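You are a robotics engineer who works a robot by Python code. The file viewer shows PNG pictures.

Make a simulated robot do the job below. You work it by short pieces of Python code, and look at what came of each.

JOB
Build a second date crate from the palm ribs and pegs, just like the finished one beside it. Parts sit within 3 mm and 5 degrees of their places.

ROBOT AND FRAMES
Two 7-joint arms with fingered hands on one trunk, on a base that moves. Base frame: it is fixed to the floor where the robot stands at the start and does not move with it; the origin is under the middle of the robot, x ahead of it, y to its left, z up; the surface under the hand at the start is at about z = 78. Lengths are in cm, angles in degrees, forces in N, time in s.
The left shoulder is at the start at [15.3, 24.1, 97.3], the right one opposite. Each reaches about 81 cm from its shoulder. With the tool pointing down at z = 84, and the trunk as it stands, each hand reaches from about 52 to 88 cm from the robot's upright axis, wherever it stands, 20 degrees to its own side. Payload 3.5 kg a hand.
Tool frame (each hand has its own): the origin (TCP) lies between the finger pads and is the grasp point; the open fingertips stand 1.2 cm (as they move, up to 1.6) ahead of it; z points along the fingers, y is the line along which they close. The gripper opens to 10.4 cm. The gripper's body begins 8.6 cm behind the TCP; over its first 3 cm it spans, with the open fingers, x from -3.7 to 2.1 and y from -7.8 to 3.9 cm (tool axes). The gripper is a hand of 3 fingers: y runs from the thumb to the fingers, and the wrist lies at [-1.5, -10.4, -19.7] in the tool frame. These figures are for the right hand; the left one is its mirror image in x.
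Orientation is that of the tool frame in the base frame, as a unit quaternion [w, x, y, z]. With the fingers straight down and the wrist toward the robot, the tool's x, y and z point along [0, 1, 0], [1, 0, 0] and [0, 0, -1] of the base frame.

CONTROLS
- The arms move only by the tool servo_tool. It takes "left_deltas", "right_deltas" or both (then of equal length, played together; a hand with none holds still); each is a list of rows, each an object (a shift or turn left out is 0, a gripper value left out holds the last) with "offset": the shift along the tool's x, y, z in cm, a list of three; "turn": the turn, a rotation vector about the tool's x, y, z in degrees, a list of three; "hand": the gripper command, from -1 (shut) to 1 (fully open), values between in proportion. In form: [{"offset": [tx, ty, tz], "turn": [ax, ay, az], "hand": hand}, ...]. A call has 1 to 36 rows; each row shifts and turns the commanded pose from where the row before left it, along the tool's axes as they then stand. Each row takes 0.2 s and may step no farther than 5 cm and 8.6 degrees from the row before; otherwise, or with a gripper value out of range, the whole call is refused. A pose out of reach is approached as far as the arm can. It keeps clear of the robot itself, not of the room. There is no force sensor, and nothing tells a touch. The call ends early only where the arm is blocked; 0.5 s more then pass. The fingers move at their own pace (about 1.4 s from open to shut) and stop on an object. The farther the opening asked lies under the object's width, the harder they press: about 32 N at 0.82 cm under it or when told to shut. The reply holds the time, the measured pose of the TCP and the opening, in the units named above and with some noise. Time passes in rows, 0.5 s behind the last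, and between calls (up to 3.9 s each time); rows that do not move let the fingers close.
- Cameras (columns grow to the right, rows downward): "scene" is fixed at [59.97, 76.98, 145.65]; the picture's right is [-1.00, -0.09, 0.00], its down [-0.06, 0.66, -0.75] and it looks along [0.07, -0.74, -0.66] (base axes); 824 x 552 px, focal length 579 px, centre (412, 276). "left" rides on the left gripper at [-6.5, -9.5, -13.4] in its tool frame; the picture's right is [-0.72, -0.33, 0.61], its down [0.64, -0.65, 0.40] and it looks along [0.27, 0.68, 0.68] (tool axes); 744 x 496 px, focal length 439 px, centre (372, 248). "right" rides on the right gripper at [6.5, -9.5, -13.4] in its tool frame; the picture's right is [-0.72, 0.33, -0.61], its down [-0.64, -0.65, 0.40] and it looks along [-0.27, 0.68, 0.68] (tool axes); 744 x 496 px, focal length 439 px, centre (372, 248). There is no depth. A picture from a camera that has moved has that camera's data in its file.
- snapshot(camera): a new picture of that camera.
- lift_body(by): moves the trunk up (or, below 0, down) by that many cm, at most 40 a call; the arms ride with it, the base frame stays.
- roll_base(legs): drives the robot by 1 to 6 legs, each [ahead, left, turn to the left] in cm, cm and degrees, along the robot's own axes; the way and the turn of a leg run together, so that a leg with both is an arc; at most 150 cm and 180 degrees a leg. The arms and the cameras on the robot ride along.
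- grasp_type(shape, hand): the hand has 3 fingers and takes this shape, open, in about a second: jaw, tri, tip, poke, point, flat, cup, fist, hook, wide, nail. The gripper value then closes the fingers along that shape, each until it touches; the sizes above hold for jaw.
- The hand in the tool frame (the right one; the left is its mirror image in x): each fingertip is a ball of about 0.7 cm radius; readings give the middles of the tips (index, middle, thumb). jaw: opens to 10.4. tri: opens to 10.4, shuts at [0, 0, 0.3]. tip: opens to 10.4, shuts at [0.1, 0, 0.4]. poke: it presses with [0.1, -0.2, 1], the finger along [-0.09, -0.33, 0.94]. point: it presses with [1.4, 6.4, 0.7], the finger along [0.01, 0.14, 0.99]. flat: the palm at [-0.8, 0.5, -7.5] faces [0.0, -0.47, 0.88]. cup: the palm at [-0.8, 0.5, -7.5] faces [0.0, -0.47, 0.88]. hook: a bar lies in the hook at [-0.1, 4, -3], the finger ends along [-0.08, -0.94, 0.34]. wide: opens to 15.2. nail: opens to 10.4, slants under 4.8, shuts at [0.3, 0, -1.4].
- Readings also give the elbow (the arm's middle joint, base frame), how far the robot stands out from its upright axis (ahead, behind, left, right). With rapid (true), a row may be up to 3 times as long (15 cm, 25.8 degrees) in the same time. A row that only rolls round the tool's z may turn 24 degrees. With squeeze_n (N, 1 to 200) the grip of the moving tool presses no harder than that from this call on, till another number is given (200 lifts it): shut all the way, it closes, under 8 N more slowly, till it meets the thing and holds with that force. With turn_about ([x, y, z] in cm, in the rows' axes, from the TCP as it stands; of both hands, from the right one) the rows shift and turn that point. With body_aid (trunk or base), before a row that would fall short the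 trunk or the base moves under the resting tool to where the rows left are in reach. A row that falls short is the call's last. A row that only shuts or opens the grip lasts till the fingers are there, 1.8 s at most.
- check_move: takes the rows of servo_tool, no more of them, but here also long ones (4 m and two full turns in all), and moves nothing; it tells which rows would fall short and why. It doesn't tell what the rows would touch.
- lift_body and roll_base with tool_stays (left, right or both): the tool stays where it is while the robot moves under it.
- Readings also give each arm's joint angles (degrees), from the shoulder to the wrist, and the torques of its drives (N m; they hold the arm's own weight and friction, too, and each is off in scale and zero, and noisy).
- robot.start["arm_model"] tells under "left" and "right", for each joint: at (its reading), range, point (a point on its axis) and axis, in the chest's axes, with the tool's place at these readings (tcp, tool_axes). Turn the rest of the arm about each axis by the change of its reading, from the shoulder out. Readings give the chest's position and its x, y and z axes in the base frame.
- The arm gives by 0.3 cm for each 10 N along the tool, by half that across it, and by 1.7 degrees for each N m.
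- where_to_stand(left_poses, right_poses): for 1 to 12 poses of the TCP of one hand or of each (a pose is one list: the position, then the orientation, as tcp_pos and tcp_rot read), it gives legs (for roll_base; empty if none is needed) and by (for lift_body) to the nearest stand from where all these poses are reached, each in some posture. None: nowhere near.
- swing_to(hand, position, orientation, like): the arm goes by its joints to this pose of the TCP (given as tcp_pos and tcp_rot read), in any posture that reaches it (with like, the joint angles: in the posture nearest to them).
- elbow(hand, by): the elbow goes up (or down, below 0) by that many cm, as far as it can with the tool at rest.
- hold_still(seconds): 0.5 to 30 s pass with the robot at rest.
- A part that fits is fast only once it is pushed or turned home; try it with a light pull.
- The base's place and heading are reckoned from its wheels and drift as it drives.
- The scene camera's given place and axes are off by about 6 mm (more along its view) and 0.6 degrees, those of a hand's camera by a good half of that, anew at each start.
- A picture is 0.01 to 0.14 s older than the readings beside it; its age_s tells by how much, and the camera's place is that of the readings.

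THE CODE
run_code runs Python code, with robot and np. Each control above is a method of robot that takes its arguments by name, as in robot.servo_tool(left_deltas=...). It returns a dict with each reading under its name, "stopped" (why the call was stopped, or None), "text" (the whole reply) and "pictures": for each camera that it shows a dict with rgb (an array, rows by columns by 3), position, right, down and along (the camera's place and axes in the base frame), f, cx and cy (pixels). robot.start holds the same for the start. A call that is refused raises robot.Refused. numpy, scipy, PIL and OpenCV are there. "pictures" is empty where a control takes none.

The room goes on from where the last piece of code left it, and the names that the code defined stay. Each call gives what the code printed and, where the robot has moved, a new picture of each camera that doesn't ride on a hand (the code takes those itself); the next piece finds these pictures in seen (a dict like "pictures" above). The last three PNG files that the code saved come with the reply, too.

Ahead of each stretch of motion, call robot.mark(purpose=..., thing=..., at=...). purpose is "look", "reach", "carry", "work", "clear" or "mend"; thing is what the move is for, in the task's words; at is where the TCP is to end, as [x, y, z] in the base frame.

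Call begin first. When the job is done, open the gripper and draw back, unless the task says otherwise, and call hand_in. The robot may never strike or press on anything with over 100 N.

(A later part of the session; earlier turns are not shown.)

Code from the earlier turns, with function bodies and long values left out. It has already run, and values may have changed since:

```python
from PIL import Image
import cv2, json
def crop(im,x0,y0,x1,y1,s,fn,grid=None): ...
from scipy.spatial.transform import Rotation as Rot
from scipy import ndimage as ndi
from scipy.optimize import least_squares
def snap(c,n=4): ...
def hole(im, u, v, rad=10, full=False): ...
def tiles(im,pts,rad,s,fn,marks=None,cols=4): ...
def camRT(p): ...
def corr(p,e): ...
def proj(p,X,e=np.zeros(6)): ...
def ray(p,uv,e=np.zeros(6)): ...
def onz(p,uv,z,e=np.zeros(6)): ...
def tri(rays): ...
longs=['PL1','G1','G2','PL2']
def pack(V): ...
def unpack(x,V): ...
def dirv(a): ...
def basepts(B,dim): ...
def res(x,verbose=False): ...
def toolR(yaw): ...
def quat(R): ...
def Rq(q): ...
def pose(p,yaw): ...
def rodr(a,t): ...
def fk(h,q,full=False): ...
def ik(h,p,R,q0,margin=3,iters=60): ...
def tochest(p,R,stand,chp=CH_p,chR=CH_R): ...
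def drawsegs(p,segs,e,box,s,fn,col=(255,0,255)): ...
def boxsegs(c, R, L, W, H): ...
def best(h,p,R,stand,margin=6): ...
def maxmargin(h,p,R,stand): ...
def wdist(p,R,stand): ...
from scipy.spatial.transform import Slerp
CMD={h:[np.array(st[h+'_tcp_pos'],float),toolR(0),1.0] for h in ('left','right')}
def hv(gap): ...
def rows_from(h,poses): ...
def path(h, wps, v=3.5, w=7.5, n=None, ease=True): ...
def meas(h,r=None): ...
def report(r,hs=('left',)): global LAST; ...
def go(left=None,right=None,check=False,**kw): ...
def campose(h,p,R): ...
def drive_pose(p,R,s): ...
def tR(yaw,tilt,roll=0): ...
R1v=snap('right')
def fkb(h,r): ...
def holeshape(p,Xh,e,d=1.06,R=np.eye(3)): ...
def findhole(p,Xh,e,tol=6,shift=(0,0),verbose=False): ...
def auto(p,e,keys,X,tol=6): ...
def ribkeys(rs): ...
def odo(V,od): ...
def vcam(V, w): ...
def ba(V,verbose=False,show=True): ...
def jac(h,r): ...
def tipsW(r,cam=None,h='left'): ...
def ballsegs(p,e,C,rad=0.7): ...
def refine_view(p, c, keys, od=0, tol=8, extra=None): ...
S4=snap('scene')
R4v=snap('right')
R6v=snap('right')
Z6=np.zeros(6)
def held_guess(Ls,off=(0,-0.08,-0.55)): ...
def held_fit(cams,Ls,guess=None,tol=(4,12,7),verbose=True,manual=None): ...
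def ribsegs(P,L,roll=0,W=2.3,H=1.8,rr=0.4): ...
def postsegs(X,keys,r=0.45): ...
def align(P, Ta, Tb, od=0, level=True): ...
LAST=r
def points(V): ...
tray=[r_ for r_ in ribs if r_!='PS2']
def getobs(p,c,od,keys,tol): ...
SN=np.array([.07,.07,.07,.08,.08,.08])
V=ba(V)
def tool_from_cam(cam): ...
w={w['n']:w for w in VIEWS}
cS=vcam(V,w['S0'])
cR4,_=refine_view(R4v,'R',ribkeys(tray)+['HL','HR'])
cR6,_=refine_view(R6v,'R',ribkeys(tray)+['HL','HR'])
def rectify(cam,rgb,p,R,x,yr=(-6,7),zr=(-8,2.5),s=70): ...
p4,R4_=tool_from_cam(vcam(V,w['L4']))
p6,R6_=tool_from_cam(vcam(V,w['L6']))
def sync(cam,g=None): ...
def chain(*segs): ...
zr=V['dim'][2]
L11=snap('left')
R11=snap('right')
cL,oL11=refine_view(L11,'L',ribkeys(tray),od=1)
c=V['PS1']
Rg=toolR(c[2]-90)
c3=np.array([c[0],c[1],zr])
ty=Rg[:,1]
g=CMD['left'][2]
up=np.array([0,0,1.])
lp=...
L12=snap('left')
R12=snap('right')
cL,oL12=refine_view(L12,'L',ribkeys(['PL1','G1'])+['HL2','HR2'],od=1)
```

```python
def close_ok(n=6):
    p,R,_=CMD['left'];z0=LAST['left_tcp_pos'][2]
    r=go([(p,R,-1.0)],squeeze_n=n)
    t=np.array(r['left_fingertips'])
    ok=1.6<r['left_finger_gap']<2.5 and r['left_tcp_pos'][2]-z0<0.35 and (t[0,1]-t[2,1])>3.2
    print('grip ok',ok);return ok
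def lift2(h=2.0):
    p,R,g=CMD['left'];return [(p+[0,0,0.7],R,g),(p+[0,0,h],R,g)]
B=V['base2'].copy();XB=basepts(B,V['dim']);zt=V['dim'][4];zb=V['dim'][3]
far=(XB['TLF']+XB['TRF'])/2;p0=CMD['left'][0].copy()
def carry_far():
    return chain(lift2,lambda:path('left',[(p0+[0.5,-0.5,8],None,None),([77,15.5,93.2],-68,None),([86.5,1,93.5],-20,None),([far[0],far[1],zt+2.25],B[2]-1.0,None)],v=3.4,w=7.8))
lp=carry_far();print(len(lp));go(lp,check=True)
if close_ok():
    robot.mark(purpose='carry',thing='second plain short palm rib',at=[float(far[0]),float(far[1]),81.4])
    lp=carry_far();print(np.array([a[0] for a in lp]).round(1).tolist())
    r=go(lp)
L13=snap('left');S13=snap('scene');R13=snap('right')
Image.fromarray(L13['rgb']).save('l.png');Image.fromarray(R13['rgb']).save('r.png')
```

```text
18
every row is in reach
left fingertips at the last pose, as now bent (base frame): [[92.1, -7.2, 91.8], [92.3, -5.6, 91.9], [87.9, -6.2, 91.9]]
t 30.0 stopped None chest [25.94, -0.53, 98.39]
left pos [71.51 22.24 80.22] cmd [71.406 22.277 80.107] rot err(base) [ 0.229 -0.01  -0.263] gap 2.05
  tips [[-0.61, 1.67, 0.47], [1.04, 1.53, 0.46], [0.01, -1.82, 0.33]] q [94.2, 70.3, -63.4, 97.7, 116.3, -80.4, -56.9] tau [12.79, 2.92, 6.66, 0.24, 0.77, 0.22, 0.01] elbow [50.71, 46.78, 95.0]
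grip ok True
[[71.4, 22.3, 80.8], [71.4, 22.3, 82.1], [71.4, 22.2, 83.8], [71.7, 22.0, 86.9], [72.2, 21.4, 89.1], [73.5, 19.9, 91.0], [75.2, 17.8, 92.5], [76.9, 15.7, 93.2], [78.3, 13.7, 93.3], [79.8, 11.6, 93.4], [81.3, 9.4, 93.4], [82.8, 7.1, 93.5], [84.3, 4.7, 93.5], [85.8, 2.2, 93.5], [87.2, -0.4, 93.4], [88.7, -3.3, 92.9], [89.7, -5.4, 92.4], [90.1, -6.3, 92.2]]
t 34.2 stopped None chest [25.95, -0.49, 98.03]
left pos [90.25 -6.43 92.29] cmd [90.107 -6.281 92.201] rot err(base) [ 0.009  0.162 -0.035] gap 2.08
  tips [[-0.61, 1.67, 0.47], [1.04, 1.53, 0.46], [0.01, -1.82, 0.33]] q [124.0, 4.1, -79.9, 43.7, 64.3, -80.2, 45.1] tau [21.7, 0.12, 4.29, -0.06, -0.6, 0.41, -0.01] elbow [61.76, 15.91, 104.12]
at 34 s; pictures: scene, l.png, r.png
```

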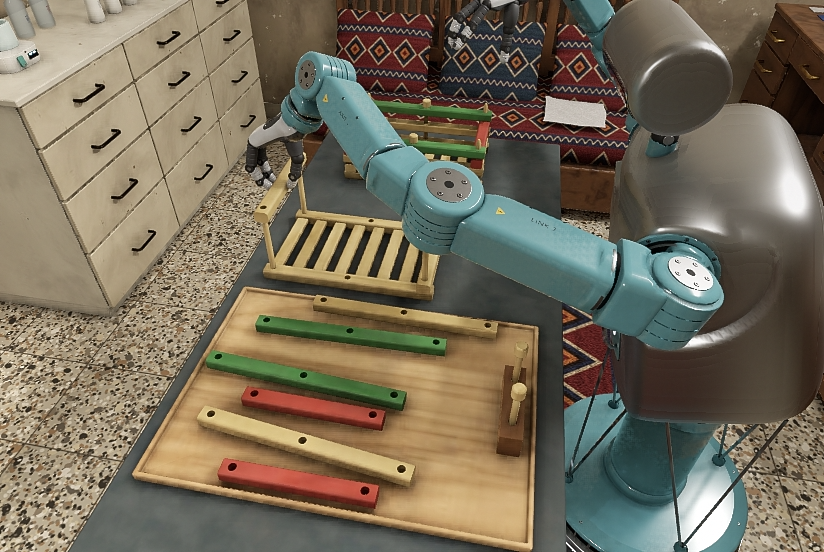

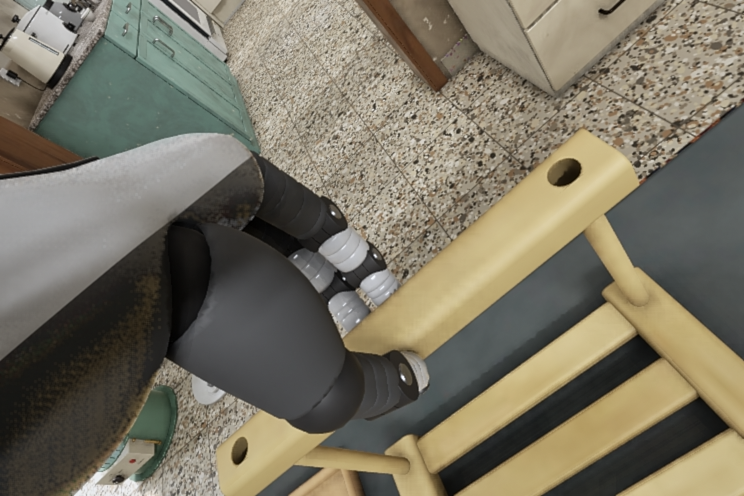

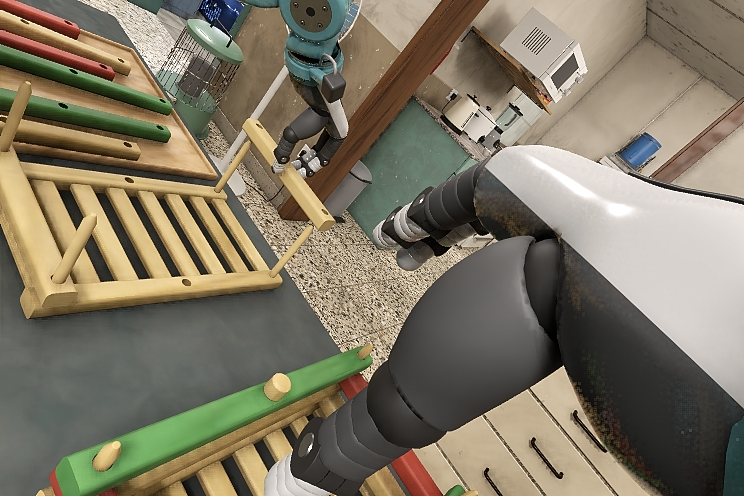

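```python
CS=vcam(V,w['S0'])
TR={r_:V[r_].copy() for r_ in ['PL1','G1','G2','R1','PL2','R2']}
def traypts(r_,pose=None):
    q=TR[r_] if pose is None else pose;c=np.array([q[0],q[1],V['dim'][2]]);d=dirv(q[2])*(27 if r_ in longs else 17)/2
    o={r_+'a':c+d,r_+'b':c-d}
    if r_ in longs: o[r_+'m']=c
    return o
def update_tray(S,tol=12):
    cam=dict(CS,rgb=S['rgb'])
    for r_ in TR:
        P=traypts(r_);ob={}
        for k in P:
            h=findhole(cam,P[k],Z6,3)
            if h is None:
                for sh in [(0,5),(0,-5),(0,10),(5,0),(-5,0)]:
                    h=findhole(cam,P[k],Z6,3,shift=sh)
                    if h is not None: break
            if h is not None: ob[k]=h
        if len(ob)>=2:
            f=least_squares(lambda x:np.concatenate([proj(cam,traypts(r_,x)[k])-ob[k] for k in ob]),TR[r_])
            d=f.x-TR[r_]
            if np.abs(f.fun).max()<0.5 and (np.abs(d[:2]).max()>0.04 or abs(d[2])>0.15): print('moved',r_,d,len(ob));TR[r_]=f.x
        else: print('not seen',r_)
def post_meas(cam,T,z0,z1,r=0.45,search=0.35):
    # lateral offset of a post's outline between heights z0..z1; returns (point,normal,pixel)
    H,W=cam['rgb'].shape[:2];C=np.array([[T[0],T[1],z] for z in np.linspace(z0,z1,12)])
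    if ((C-cam['position'])@cam['along']).min()<4: return None
    q=proj(cam,C)
    if q[:,0].min()<12 or q[:,0].max()>W-12 or q[:,1].min()<12 or q[:,1].max()>H-12: return None
    v=(C-cam['position'])*[1,1,0];s=np.cross(v[0]/np.linalg.norm(v[0]),[0,0,1])
    ts=np.arange(-1.0,1.0001,0.01)
    uv=(proj(cam,C[:,None,:]+ts[None,:,None]*s)-0.5)
    im=cam['rgb'].astype(np.float32)
    prof=np.stack([ndi.map_coordinates(im[...,ch],[uv[...,1],uv[...,0]],order=1) for ch in range(3)],-1)
    px=0.01*np.linalg.norm(uv[6,-1]-uv[6,0])/2.0
    g=np.linalg.norm(ndi.gaussian_filter1d(prof,max(1,0.5/px),axis=1,order=1),axis=2)/px
    g=np.median(g,0);k=int(round(r/0.01));n=int(search/0.01);mid=100
    sc=np.array([np.sqrt(g[mid+i-k]*g[mid+i+k]) for i in range(-n,n+1)]);i=sc.argmax()-n
    m=max(4,int(1.0/px))
    a=mid+i-k;b=mid+i+k
    a=a-m+g[max(0,a-m):a+m+1].argmax() if a-m>=0 else a;b=b-m+g[b-m:b+m+1].argmax()
    if min(g[a],g[b])<9 or abs((b-a)*0.01-2*r)>0.06+0.6*0.01/px or abs(i)==n: return None
    off=((a+b)/2-mid)*0.01;Cm=C.mean(0)
    pix=proj(cam,Cm+off*s);t=q[-1]-q[0];nrm=np.array([-t[1],t[0]])/np.linalg.norm(t)
    return Cm[2],nrm,pix,off,(b-a)*0.01
def stopfit(S,Lp,Rp,Ls=None,zlow=80.3,basehole=True,extra_static=None,manual=None,verbose=True,guess=None,ztop=None):
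    global B
    ws={'L':dict(c='L',p=Lp,od=1,n='L'),'R':dict(c='R',p=Rp,od=1,n='R')}
    def cams(x):
        U=dict(V);U['nL']=x[:6];U['nR']=x[6:12]
        return {'S':dict(CS,rgb=S['rgb']),'L':vcam(U,ws['L']),'R':vcam(U,ws['R'])}
    ST={}
    for r_ in TR: ST.update(traypts(r_))
    if extra_static: ST.update(extra_static)
    G=(guess or held_guess(Ls,(0,-0.05,-0.42))) if Ls else None
    x=np.r_[np.zeros(12),B]
    if Ls:
        d0=(G['b']-G['a'])/Ls;x=np.r_[x,G['m'],np.degrees(np.arctan2(d0[1],d0[0])),np.degrees(np.arcsin(d0[2]))]
    x0=x.copy()
    def hp(x):
        d=dirv(x[18])*np.cos(np.radians(x[19]))+[0,0,np.sin(np.radians(x[19]))]
        return {'a':x[15:18]-d*Ls/2,'b':x[15:18]+d*Ls/2,'m':x[15:18]}
    def allpts(x):
        P=dict(ST);P.update(basepts(x[12:15],V['dim']))
        if basehole is not True:
            for k in ('HL','HR'):
                if basehole.get(k): P[k]=np.r_[P[k][:2],basehole[k]]
        if Ls: P.update(hp(x))
        return P
    for it in range(2):
        Cm=cams(x);P=allpts(x);ho=[];po=[]
        for c,cam in Cm.items():
            keys=([] if c=='S' else list(ST))+['HL','HR']+(list('amb' if Ls>20 else 'ab') if Ls else [])
            for k in keys:
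                h=findhole(cam,P[k],Z6,({'S':3.5,'L':14,'R':5}[c] if it==0 else {'S':2,'L':5,'R':2}[c]))
                if manual and (c,k) in manual: h=manual[(c,k)]
                if h is not None: ho.append((c,k,np.array(h,float)))
            if it==1 or c=='L':
              for k in ['LF','LN','RF','RN']:
                zl=zlow[k] if isinstance(zlow,dict) else zlow;zh=(ztop or zt)-1.2
                nseg=max(1,int((zh-zl)/2));zs=np.linspace(zl,zh,nseg+1)
                for a,b in zip(zs[:-1],zs[1:]):
                    m=post_meas(cam,P['T'+k],a,b,search=0.35 if it==0 else 0.25)
                    if m: po.append((c,k)+m)
        def res(x,vb=False):
            Cm=cams(x);P=allpts(x);o=[]
            for c,k,h in ho:
                cam=Cm[c];dist=np.linalg.norm(P[k]-cam['position'])
                sg=0.06 if (k in('HL','HR') and basehole is not True and basehole.get(k)) else 0.012
                d=proj(cam,P[k])-h;o+=list(d/np.hypot(0.15,sg*cam['f']/dist))
                if vb and (k not in ST or abs(d).max()>0.5): print('  ',c,k,h,d)
            for c,k,z,nrm,pix,off,wd in po:
                cam=Cm[c];Q=np.r_[P['T'+k][:2],z];dist=np.linalg.norm(Q-cam['position'])
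                d=(proj(cam,Q)-pix)@nrm;o.append(d/np.hypot(0.35,0.025*cam['f']/dist))
                if vb: PO.setdefault(c+' '+k,[]).append(round(float(d*dist/cam['f']),2))
            o+=list(x[:6]/SN/1.3)+list(x[6:12]/SN/1.3)+list((x[12:15]-x0[12:15])/[.3,.3,1])
            if Ls: o+=list((x[15:]-x0[15:])/[1,1,.4,4,4])
            return np.array(o)
        f=least_squares(res,x,loss='soft_l1',f_scale=1.5);x=f.x
    sd=np.sqrt(np.diag(np.linalg.inv(f.jac.T@f.jac)))
    if verbose:
        PO={};res(x,True);print('   posts',PO);print('   static',[(c,k) for c,k,h in ho if k in ST].__len__())
        print('nL',x[:6],'nR',x[6:12]);print('base',x[12:15],'d',x[12:15]-B,'sd',sd[12:15])
        if Ls: print('held',x[15:],'sd',sd[15:])
    B=x[12:15].copy()
    return cams(x),allpts(x)
update_tray(S13)
Cm,P=stopfit(S13,L13,R13,17,zlow={'LF':80.3,'RF':80.3,'LN':82.2,'RN':82.2})
print(P['a']-P['TRF'],P['b']-P['TLF'])
def show(Cm,P,L,boxes):
    sg_=(ribsegs(P,L) if L else [])+postsegs(P,['LN','RN','LF','RF'])
    for (c,(box,s)),fn in zip(boxes.items(),['a.png','b.png','c.png']): drawsegs(Cm[c],sg_,Z6,box,s,fn)
show(Cm,P,20,{'L':((200,100,700,496),2),'R':((200,100,360,290),5),'S':((240,140,330,290),6)})
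```

```text
moved G2 [ 0.081  0.788 -4.145] 3
   S HL [347.59  277.419] [ 0.057 -0.016]
   S HR [371.157 220.674] [-0.076  0.117]
   S b [263.319 207.375] [-0.171  0.009]
   L a [564.291 172.539] [ 0.044 -0.04 ]
   L b [239.646 450.984] [0.015 0.206]
   R HL [129.279 180.216] [-0.056 -0.02 ]
   R HR [186.537 282.584] [-0.096 -0.083]
   R a [324.956 211.98 ] [0.009 0.017]
   R b [259.382 126.201] [0.113 0.045]
   posts {'S LF': [0.03, -0.01, -0.0], 'S LN': [0.01, 0.06, 0.1], 'S RF': [-0.02, 0.02, 0.01], 'L LF': [0.0, 0.03, 0.01, 0.01], 'L RF': [-0.0, 0.01, -0.02], 'R LF': [0.1, -0.04, 0.07, 0.04], 'R LN': [-0.07], 'R RF': [0.01, -0.09, 0.0, 0.02], 'R RN': [0.05, -0.05, 0.07]}
   static 8
nL [ 0.018 -0.034 -0.06  -0.074 -0.071 -0.006] nR [-0.015 -0.029 -0.008  0.003  0.01   0.011]
base [76.657 -5.057 -5.159] d [-0.004  0.018 -0.032] sd [0.013 0.02  0.055]
held [90.048 -6.337 92.623 85.77   0.261] sd [0.026 0.022 0.025 0.147 0.131]
[ 0.082 -0.077  2.633] [-0.193 -0.055  2.711]
at 34 s; pictures: a.png, b.png, c.png
```

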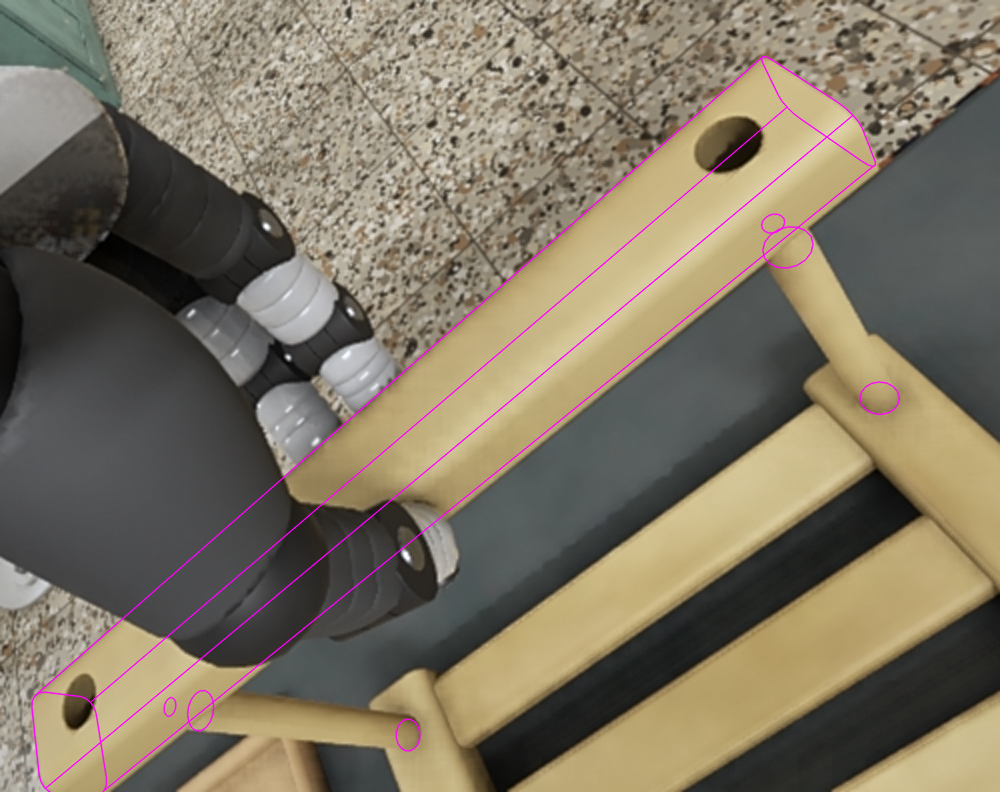

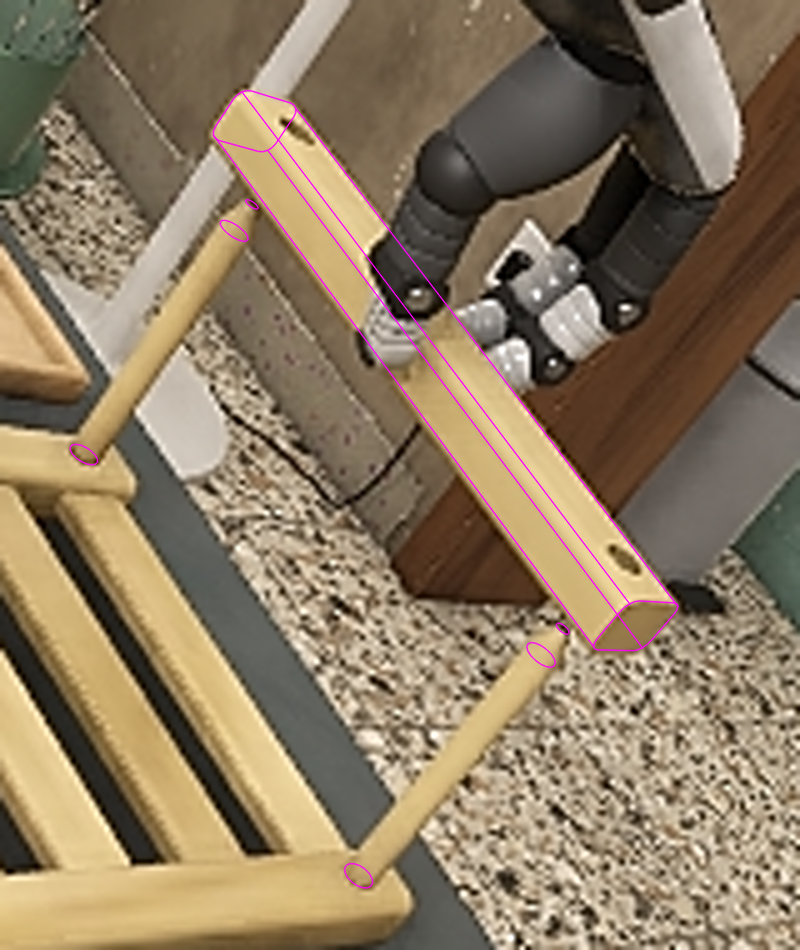

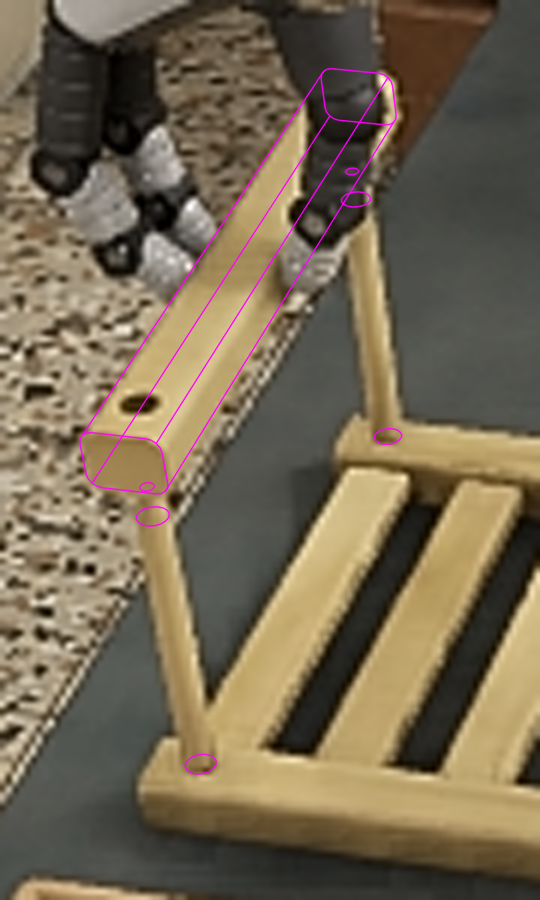

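```python
TH=1.83
def insert_path(P,Ta,Tb,ztop_final):
    pn,Rn=align(P,Ta,Tb)
    print('corr',pn-CMD['left'][0],np.degrees(Rot.from_matrix(Rn@CMD['left'][1].T).as_rotvec()))
    gap=P['m'][2]-TH-zt;D=P['m'][2]-ztop_final
    ds=[gap*0.3,gap*0.7,gap+0.15,gap+0.7,gap+1.4]
    rem=D-ds[-1];n=max(2,int(np.ceil(rem/1.5))+1);wt=np.ones(n);wt[-1]=0.3
    if n>2: wt[-2]=0.7;wt[0]=0.8
    ds+=list(ds[-1]+np.cumsum(wt)/wt.sum()*rem)
    return [(pn-[0,0,d],Rn,-1.0) for d in ds]
sync(Cm['L'])
lp=insert_path(P,P['TRF'],P['TLF'],zb+TH+0.02)
r=go(lp)
L14=snap('left');S14=snap('scene');R14=snap('right')
Image.fromarray(L14['rgb']).save('l.png');crop(R14['rgb'],170,100,350,310,5,'r.png');crop(S14['rgb'],240,150,340,290,6,'a.png')
```

```text
sync dp [ 0.038 -0.036  0.074] dr [0.027 0.047 0.007]
corr [ 0.056  0.063 -0.   ] [-0.26   0.024 -0.929]
t 37.0 stopped None chest [25.94, -0.49, 98.03]
left pos [90.17 -6.29 81.58] cmd [90.201 -6.254 81.459] rot err(base) [ 0.232 -0.073 -0.332] gap 2.08
  tips [[-0.61, 1.67, 0.47], [1.04, 1.53, 0.46], [0.13, -1.82, 0.31]] q [113.7, 9.5, -84.4, 55.0, 59.0, -72.6, 53.4] tau [20.35, -0.23, 4.81, -0.12, -0.37, 0.26, -0.04] elbow [62.73, 18.64, 98.67]
at 37 s; pictures: scene, l.png, r.png, a.png
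```

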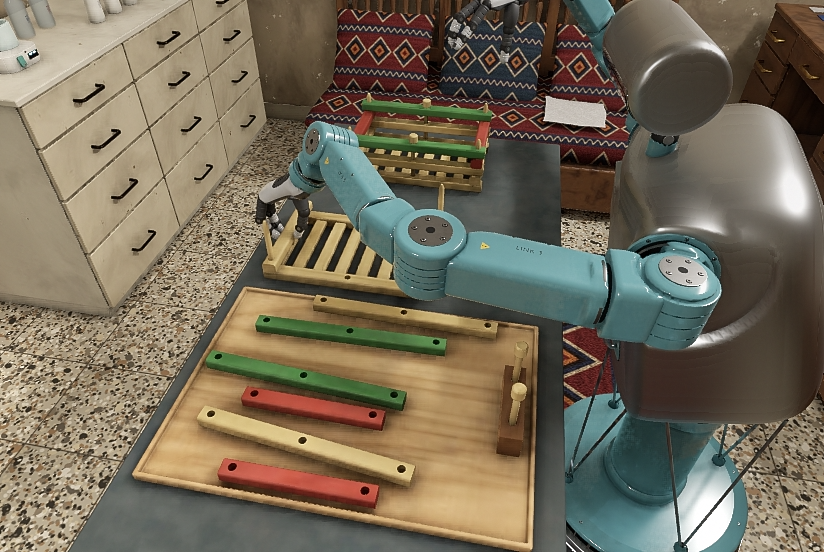

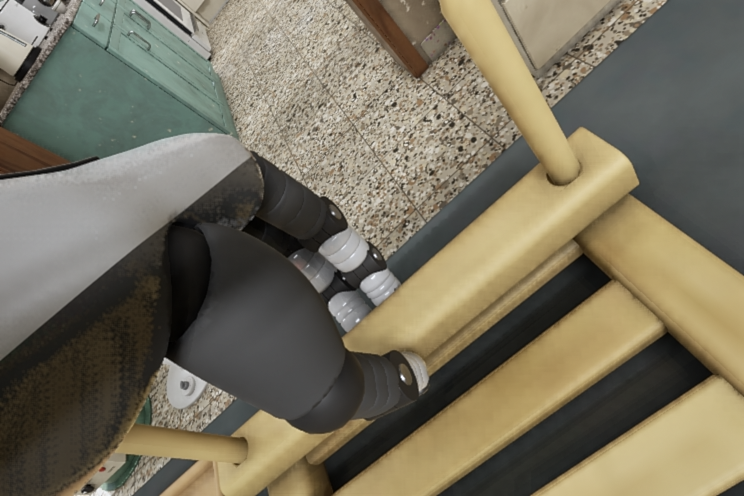

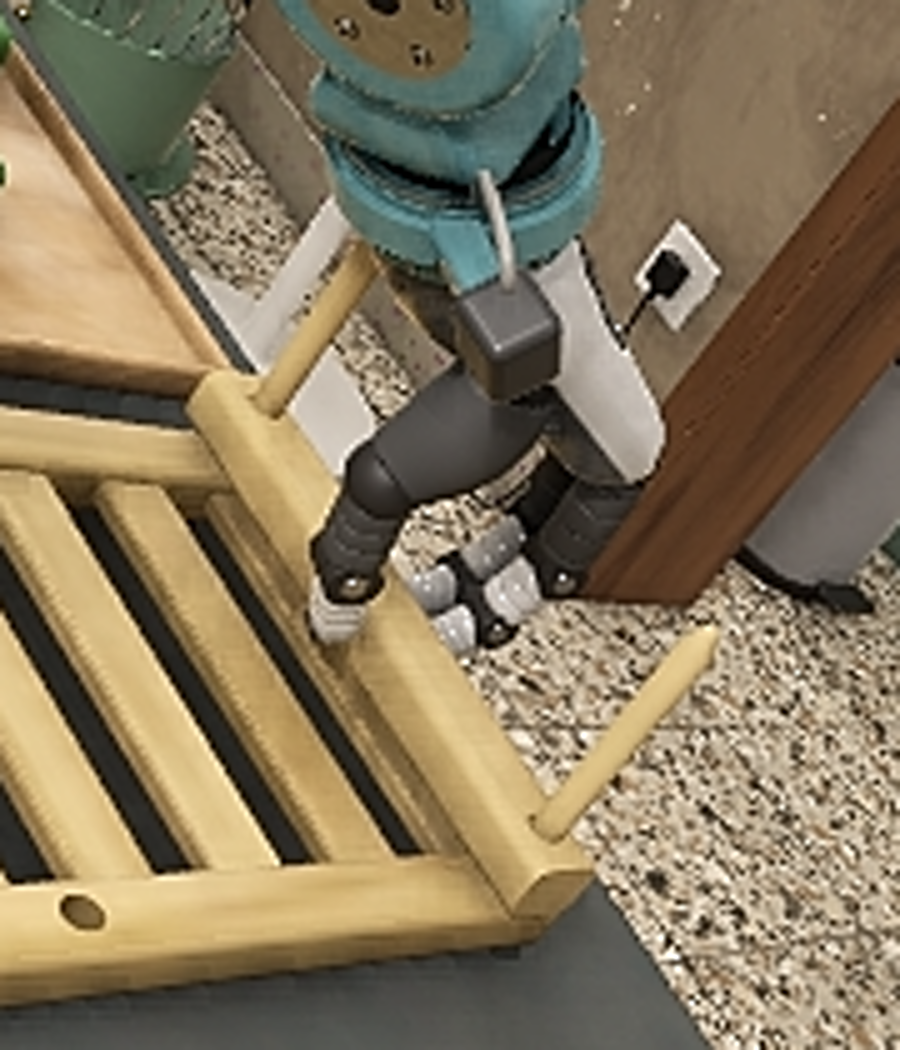

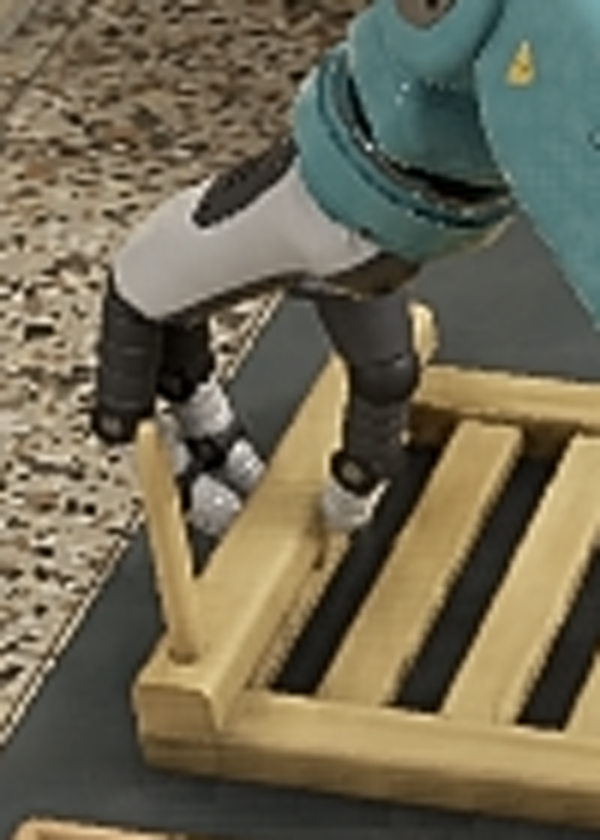

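```python
cR0=vcam(V,w['R0']);cL0=vcam(V,w['L0']);cR1=vcam(V,w['R1']);cR10=vcam(V,w['R10'])
def trayrect(z,inset):
    c=np.array([71.55,26.85,z]);u=dirv(-4.95);v=dirv(85.05);a=24.6-inset;b=17.75-inset
    return [c+u*a*i+v*b*j for i,j in [(1,1),(1,-1),(-1,-1),(-1,1),(1,1)]]
def rectz(cam,c,z,size=6,s=60):
    xs=np.arange(-size/2,size/2,1/s);A,Bb=np.meshgrid(xs,xs);u=dirv(-5);v=dirv(85)
    Pw=np.array([c[0],c[1],z])+A[...,None]*u-Bb[...,None]*v;q=(proj(cam,Pw)-0.5).astype(np.float32)
    a=cv2.remap(cam['rgb'],q[...,0],q[...,1],cv2.INTER_CUBIC)
    for k in range(size+1): cv2.line(a,(k*s,0),(k*s,size*s),(0,255,255),1);cv2.line(a,(0,k*s),(size*s,k*s),(0,255,255),1)
    return a
rows=[]
for c in [(93.5,8.0),(47.0,12.0),(66.8,10.0)]:
    rows.append(np.hstack([rectz(cm,c,79.3) for cm in (CS,cR0 if c[0]>60 else cR1,cL0,cR10 if c[0]>90 else (cR1 if c[0]>60 else vcam(V,w['R9'])))]))
Image.fromarray(np.vstack(rows)).save('a.png')
crop(R1v['rgb'],0,140,120,240,9,'b.png',10)
```

```text
at 37 s; pictures: a.png, b.png
```

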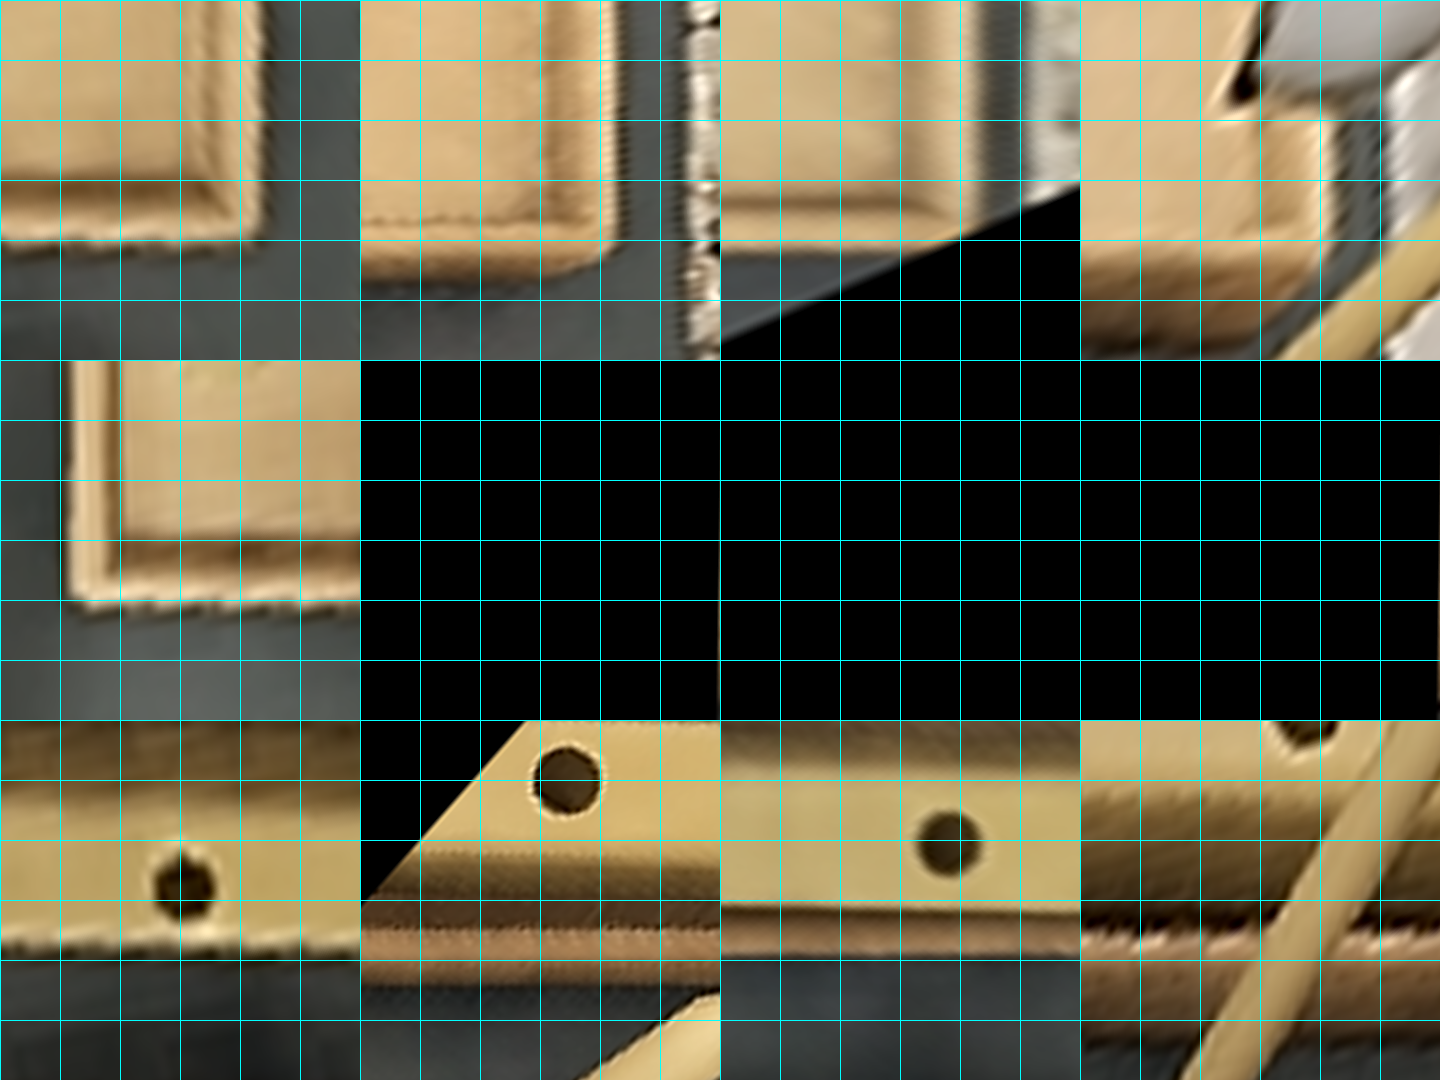

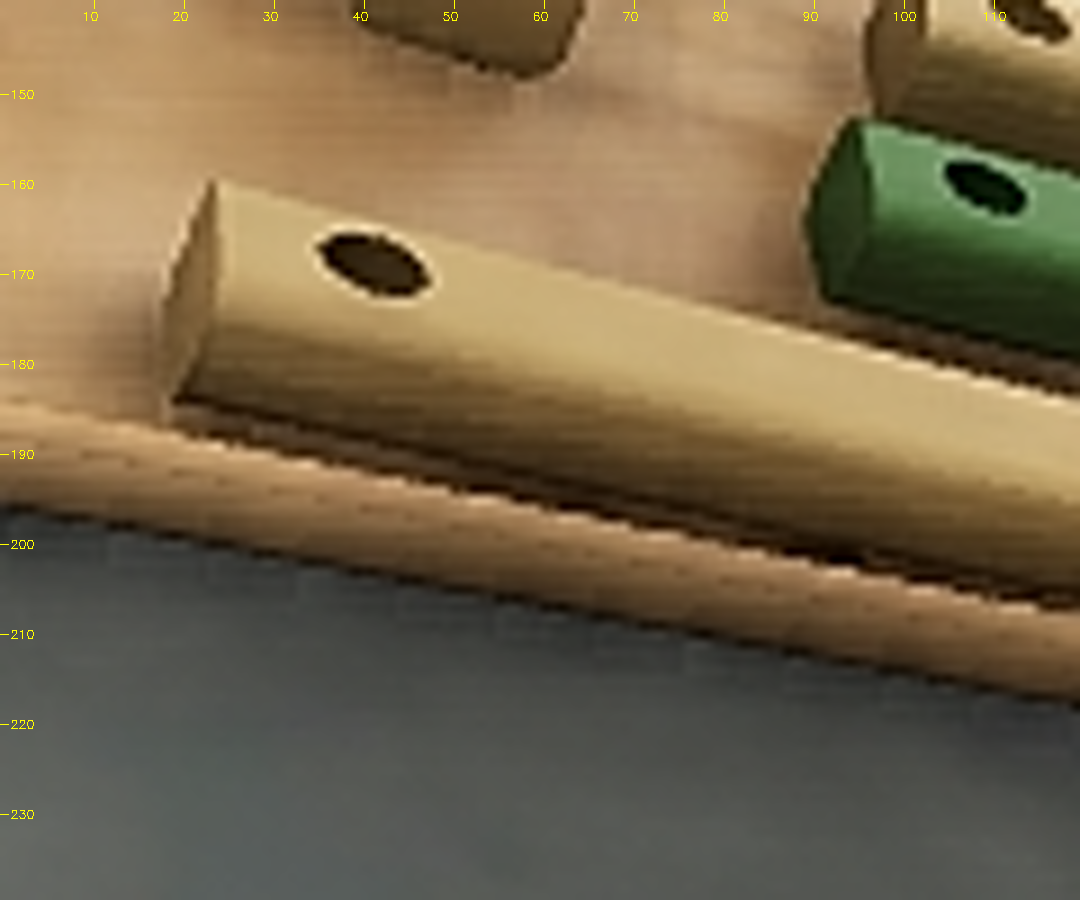

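```python
HANDC=[((-0.9,3.0,-7.2),(-0.8,4.2,-3.2),0.95),((-0.8,4.2,-3.2),(-0.7,3.4,-0.85),0.85),((-0.7,3.4,-0.85),(-0.6,2.3,0.38),0.75),
((1.3,3.2,-7.5),(1.25,5.0,-3.3),0.95),((1.25,5.0,-3.3),(1.2,3.9,-0.7),0.85),((1.2,3.9,-0.7),(1.1,2.3,0.4),0.75),
((-0.3,-3,-9),(0,-3.5,-6),1.9),((0,-3.9,-5.3),(0,-3.3,-1.8),1.1),((0,-3.3,-1.8),(0,-2.3,0.3),0.8),((0.8,1.5,-9.5),(0.8,-6,-13.5),2.9),((-6.8,-10.2,-14.3),(-6.8,-10.2,-14.4),2.6)]
HP=np.array([[*(np.array(a)+(np.array(b)-np.array(a))*t),r_] for a,b,r_ in HANDC for t in np.linspace(0,1,6)])
PEGS={'peg1':np.array([49.75,24.93,89.48]),'peg2':np.array([50.37,31.9,89.48])}
def clearance(lp,L=0):
    XB=basepts(B,V['dim']);obs=[(k,XB['T'+k],0.45) for k in ['LF','LN','RF','RN']]+[(k,v,1.0) for k,v in PEGS.items()]
    H=HP
    if L: H=np.vstack([HP,[[x,y,0.6,0.85] for x in np.linspace(-L/2+.7,L/2-.7,25) for y in (-.35,.35)]])
    prev=CMD['left'];out=[]
    for ps in lp:
        m=(99,'')
        for t in (0.33,0.66,1):
            p=prev[0]+(ps[0]-prev[0])*t;R=Slerp([0,1],Rot.from_matrix([prev[1],ps[1]]))(t).as_matrix();Q=p+H[:,:3]@R.T
            for k,T,r_ in obs:
                dh=np.maximum(0,np.hypot(Q[:,0]-T[0],Q[:,1]-T[1])-r_);d=(np.hypot(dh,np.maximum(0,Q[:,2]-T[2]))-H[:,3]).min()
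                if d<m[0]: m=(d,k)
        out.append('%.1f%s'%m);prev=ps
    print(len(lp),'rows; clearance',' '.join(out))
def setg(lp,g): return [(a,b,g) for a,b,_ in lp]
def release(gap=3.2):
    p,R,_=CMD['left'];return [(p,R,hv(gap))]
p0=CMD['left'][0].copy();c=TR['PL1']
GO=2.85
lp=chain(lambda:release(GO),lambda:path('left',[(p0+[0,0,8],None,None),([86.5,-3,93],-22,None),([73,9,92.5],-80,None),([c[0]+0.5,c[1],88],c[2]-90,None),([c[0],c[1],83.3],c[2]-90,None)],v=3.8,w=8))
clearance(lp);go(lp,check=True)
```

```text
18 rows; clearance 4.5LF 4.7LF 5.6LF 6.6LF 5.5LF 4.8LF 4.6LF 4.8LF 5.4LF 6.5LF 8.1LF 10.0LF 9.3LN 6.9LN 3.6LN 1.9LN 1.7LN 1.7LN
every row is in reach
left fingertips at the last pose, as now bent (base frame): [[66.0, 9.9, 82.9], [67.7, 9.7, 82.9], [67.1, 13.3, 83.0]]
at 37 s; pictures: scene
```

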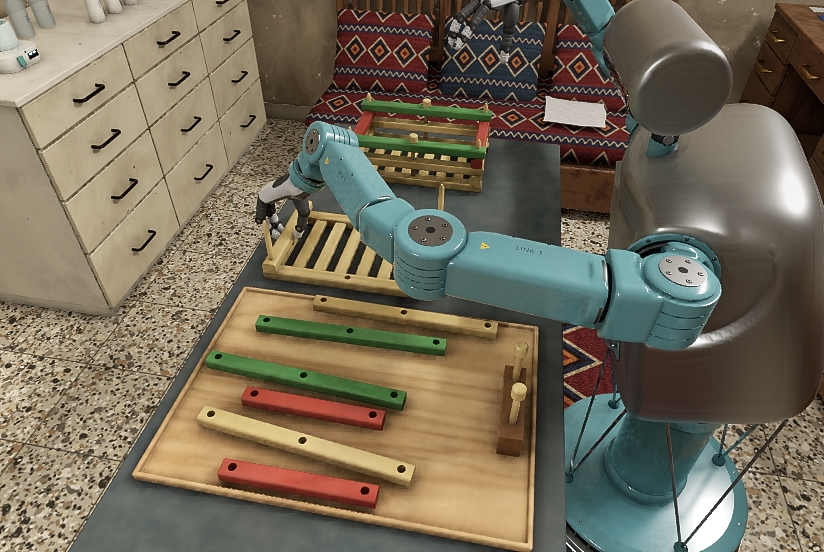

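```python
def do_clear(thing,dest,yaw=None):
    p,R,_=CMD['left']
    robot.mark(purpose='clear',thing=thing,at=[float(a) for a in dest])
    lp=chain(lambda:release(3.5),lambda:path('left',[(p+[0,0,min(4,(dest[2]-p[2])*0.5)],None,None),(dest,yaw,None)],v=3.5))
    clearance(lp);return go(lp)
do_clear('second plain short palm rib',p0+[-2.5,1.5,9.5],-14)
robot.mark(purpose='reach',thing='first plain long palm rib',at=[float(c[0]),float(c[1]),80.1])
lp=setg(path('left',[([74,8.5,91.5],-74,None),([c[0]+0.6,c[1],87.5],c[2]-88,None),([c[0],c[1],83.3],c[2]-90,None)],v=3.8,w=8),hv(GO))
clearance(lp);r=go(lp)
L15=snap('left');S15=snap('scene');R15=snap('right')
Image.fromarray(L15['rgb']).save('l.png');Image.fromarray(R15['rgb']).save('r.png')
Cm,P=stopfit(S15,L15,R15,None,zlow=82.2);print(tool_from_cam(Cm['L']))
```

```text
6 rows; clearance 4.5LF 4.6LF 5.2LF 6.2LF 5.5LF 5.3LF
t 39.5 stopped None chest [25.94, -0.5, 98.06]
left pos [87.6  -4.88 90.96] cmd [87.701 -4.754 90.959] rot err(base) [ 0.051 -0.251 -0.381] gap 3.57
  tips [[-0.59, 2.44, 0.43], [1.21, 2.55, 0.38], [0.16, -2.5, 0.31]] q [121.9, 15.1, -80.0, 63.5, 66.1, -79.6, 46.3] tau [21.71, -0.08, 5.8, -0.43, -0.38, 0.28, 0.01] elbow [62.5, 21.21, 103.13]
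14 rows; clearance 4.7LF 3.7LF 3.4LF 3.4LF 4.1LF 5.6LF 7.6LF 9.8LF 9.0LN 6.3LN 3.6LN 2.0LN 1.8LN 1.7LN
t 42.7 stopped None chest [25.94, -0.58, 98.19]
left pos [66.93 11.36 83.28] cmd [66.757 11.431 83.3  ] rot err(base) [ 0.     0.    -0.353] gap 2.76
  tips [[-0.55, 2.16, 0.45], [1.15, 2.1, 0.42], [0.06, -2.19, 0.29]] q [100.2, 61.5, -64.8, 112.3, 111.2, -75.1, -34.4] tau [13.13, 1.51, 6.2, 0.13, 0.38, 0.4, 0.04] elbow [54.41, 43.83, 95.34]
   S HL [347.62  277.424] [-0.008 -0.021]
   R HL [129.091 180.56 ] [-0.065 -0.123]
   R HR [186.371 282.897] [-0.086 -0.196]
   posts {'S LF': [-0.01, -0.03], 'S LN': [-0.11, 0.05], 'S RF': [0.0, -0.01, -0.01], 'S RN': [-0.01, 0.03], 'L LN': [0.01, 0.01, 0.02], 'R LF': [-0.04, 0.06, 0.04], 'R LN': [0.0], 'R RF': [0.08, 0.05, 0.05], 'R RN': [0.09, -0.03]}
   static 9
nL [-0.085  0.037  0.061 -0.004  0.016  0.001] nR [-0.02   0.032  0.092 -0.003  0.063  0.031]
base [76.668 -5.056 -5.13 ] d [0.01  0.    0.029] sd [0.015 0.025 0.064]
(array([66.689, 11.52 , 83.266]), array([[ 0.994, -0.11 ,  0.001],
       [-0.11 , -0.994,  0.001],
       [ 0.001, -0.001, -1.   ]]))
at 43 s; pictures: scene, l.png, r.png
```

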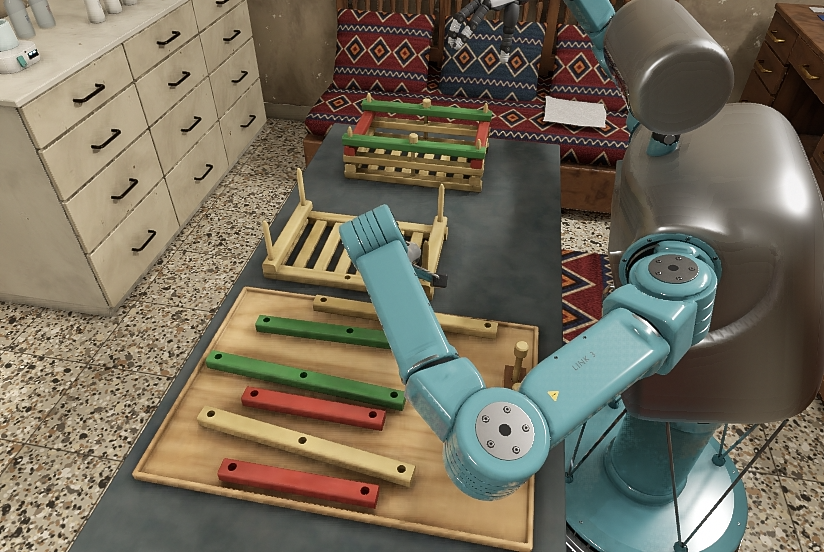

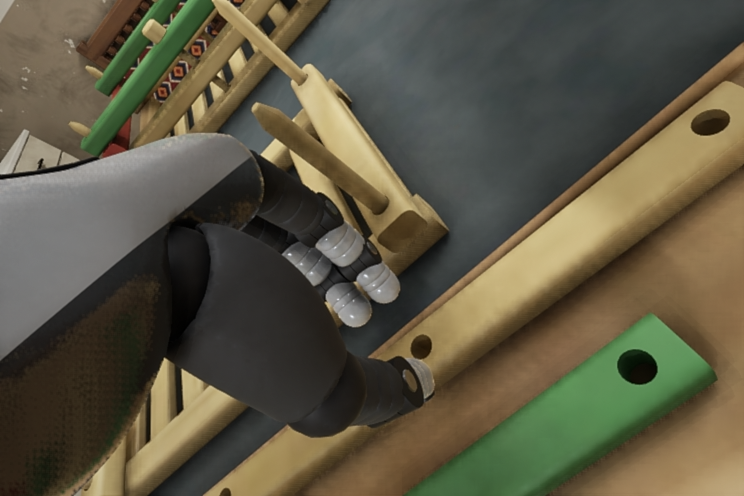

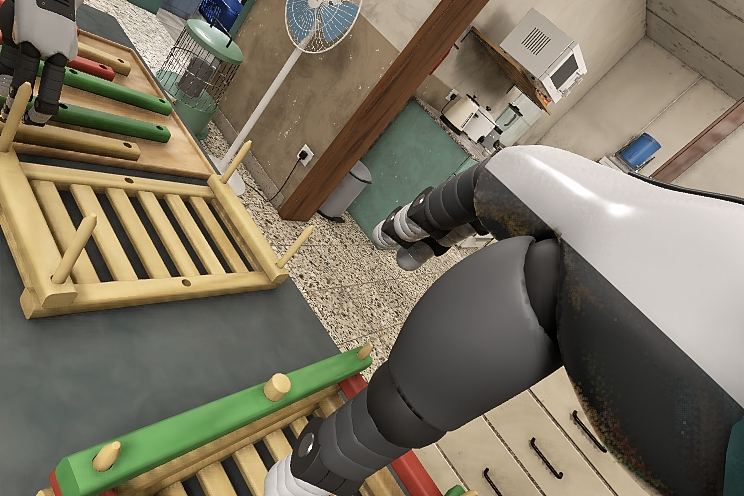

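```python
def grasp_path(c,shift=0.0,dip=0.25,over=0.25):
    Rg=toolR(c[2]-90);c3=np.array([c[0],c[1],zr])-Rg[:,0]*0.1;ty=Rg[:,1];g=CMD['left'][2]
    if shift:
        o=shift+over
        yz=[(-0.03,1.8),(-0.08,0.8),(-0.1,dip+0.1),(-0.1-(o-0.1)*0.3,dip+0.03),(-0.1-(o-0.1)*0.7,dip),(-o,dip-0.03),(-o+0.05,-0.05),(-shift-0.02,-0.35),(-shift,-0.47)]
    else: yz=[(0,1.9),(0,0.8),(0,-0.1),(0,-0.47)]
    return [(c3+ty*y+up*z,Rg,g) for y,z in yz]
sync(Cm['L'])
lp=grasp_path(TR['PL1'],1.3,dip=0.15)
r=go(lp)
L16=snap('left');Image.fromarray(L16['rgb']).save('a.png')
cL,_=refine_view(L16,'L',['HL2','HR2','G1a'],od=1);print(tool_from_cam(cL))
if r['left_tcp_pos'][2]-CMD['left'][0][2]<0.33: ok=close_ok()
L17=snap('left');R17=snap('right')
Image.fromarray(L17['rgb']).save('l.png');crop(R17['rgb'],0,20,180,180,5,'r.png')
```

```text
sync dp [-0.068  0.089 -0.034] dr [ 0.057 -0.052 -0.136]
t 44.7 stopped None chest [25.96, -0.59, 98.19]
left pos [66.95 12.67 80.26] cmd [66.798 12.734 80.087] rot err(base) [ 0.114 -0.006 -0.239] gap 2.76
  tips [[-0.55, 2.16, 0.45], [1.15, 2.1, 0.42], [0.06, -2.19, 0.29]] q [95.5, 64.0, -65.3, 112.8, 109.7, -72.4, -38.3] tau [12.82, 1.53, 6.34, 0.27, 0.45, 0.38, 0.04] elbow [52.95, 44.8, 94.18]
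(array([66.889, 12.749, 80.164]), array([[ 0.994, -0.108, -0.   ],
       [-0.108, -0.994,  0.004],
       [-0.   , -0.004, -1.   ]]))
t 45.6 stopped None chest [25.96, -0.59, 98.19]
left pos [66.96 12.64 80.28] cmd [66.798 12.734 80.087] rot err(base) [ 0.114 -0.006 -0.239] gap 1.92
  tips [[-0.63, 1.6, 0.4], [1.04, 1.73, 0.4], [-0.03, -1.85, 0.28]] q [95.6, 64.0, -65.3, 112.8, 109.7, -72.4, -38.3] tau [12.83, 2.36, 6.52, 0.3, 0.53, 0.36, 0.02] elbow [52.95, 44.8, 94.18]
grip ok True
at 46 s; pictures: scene, a.png, l.png, r.png
```

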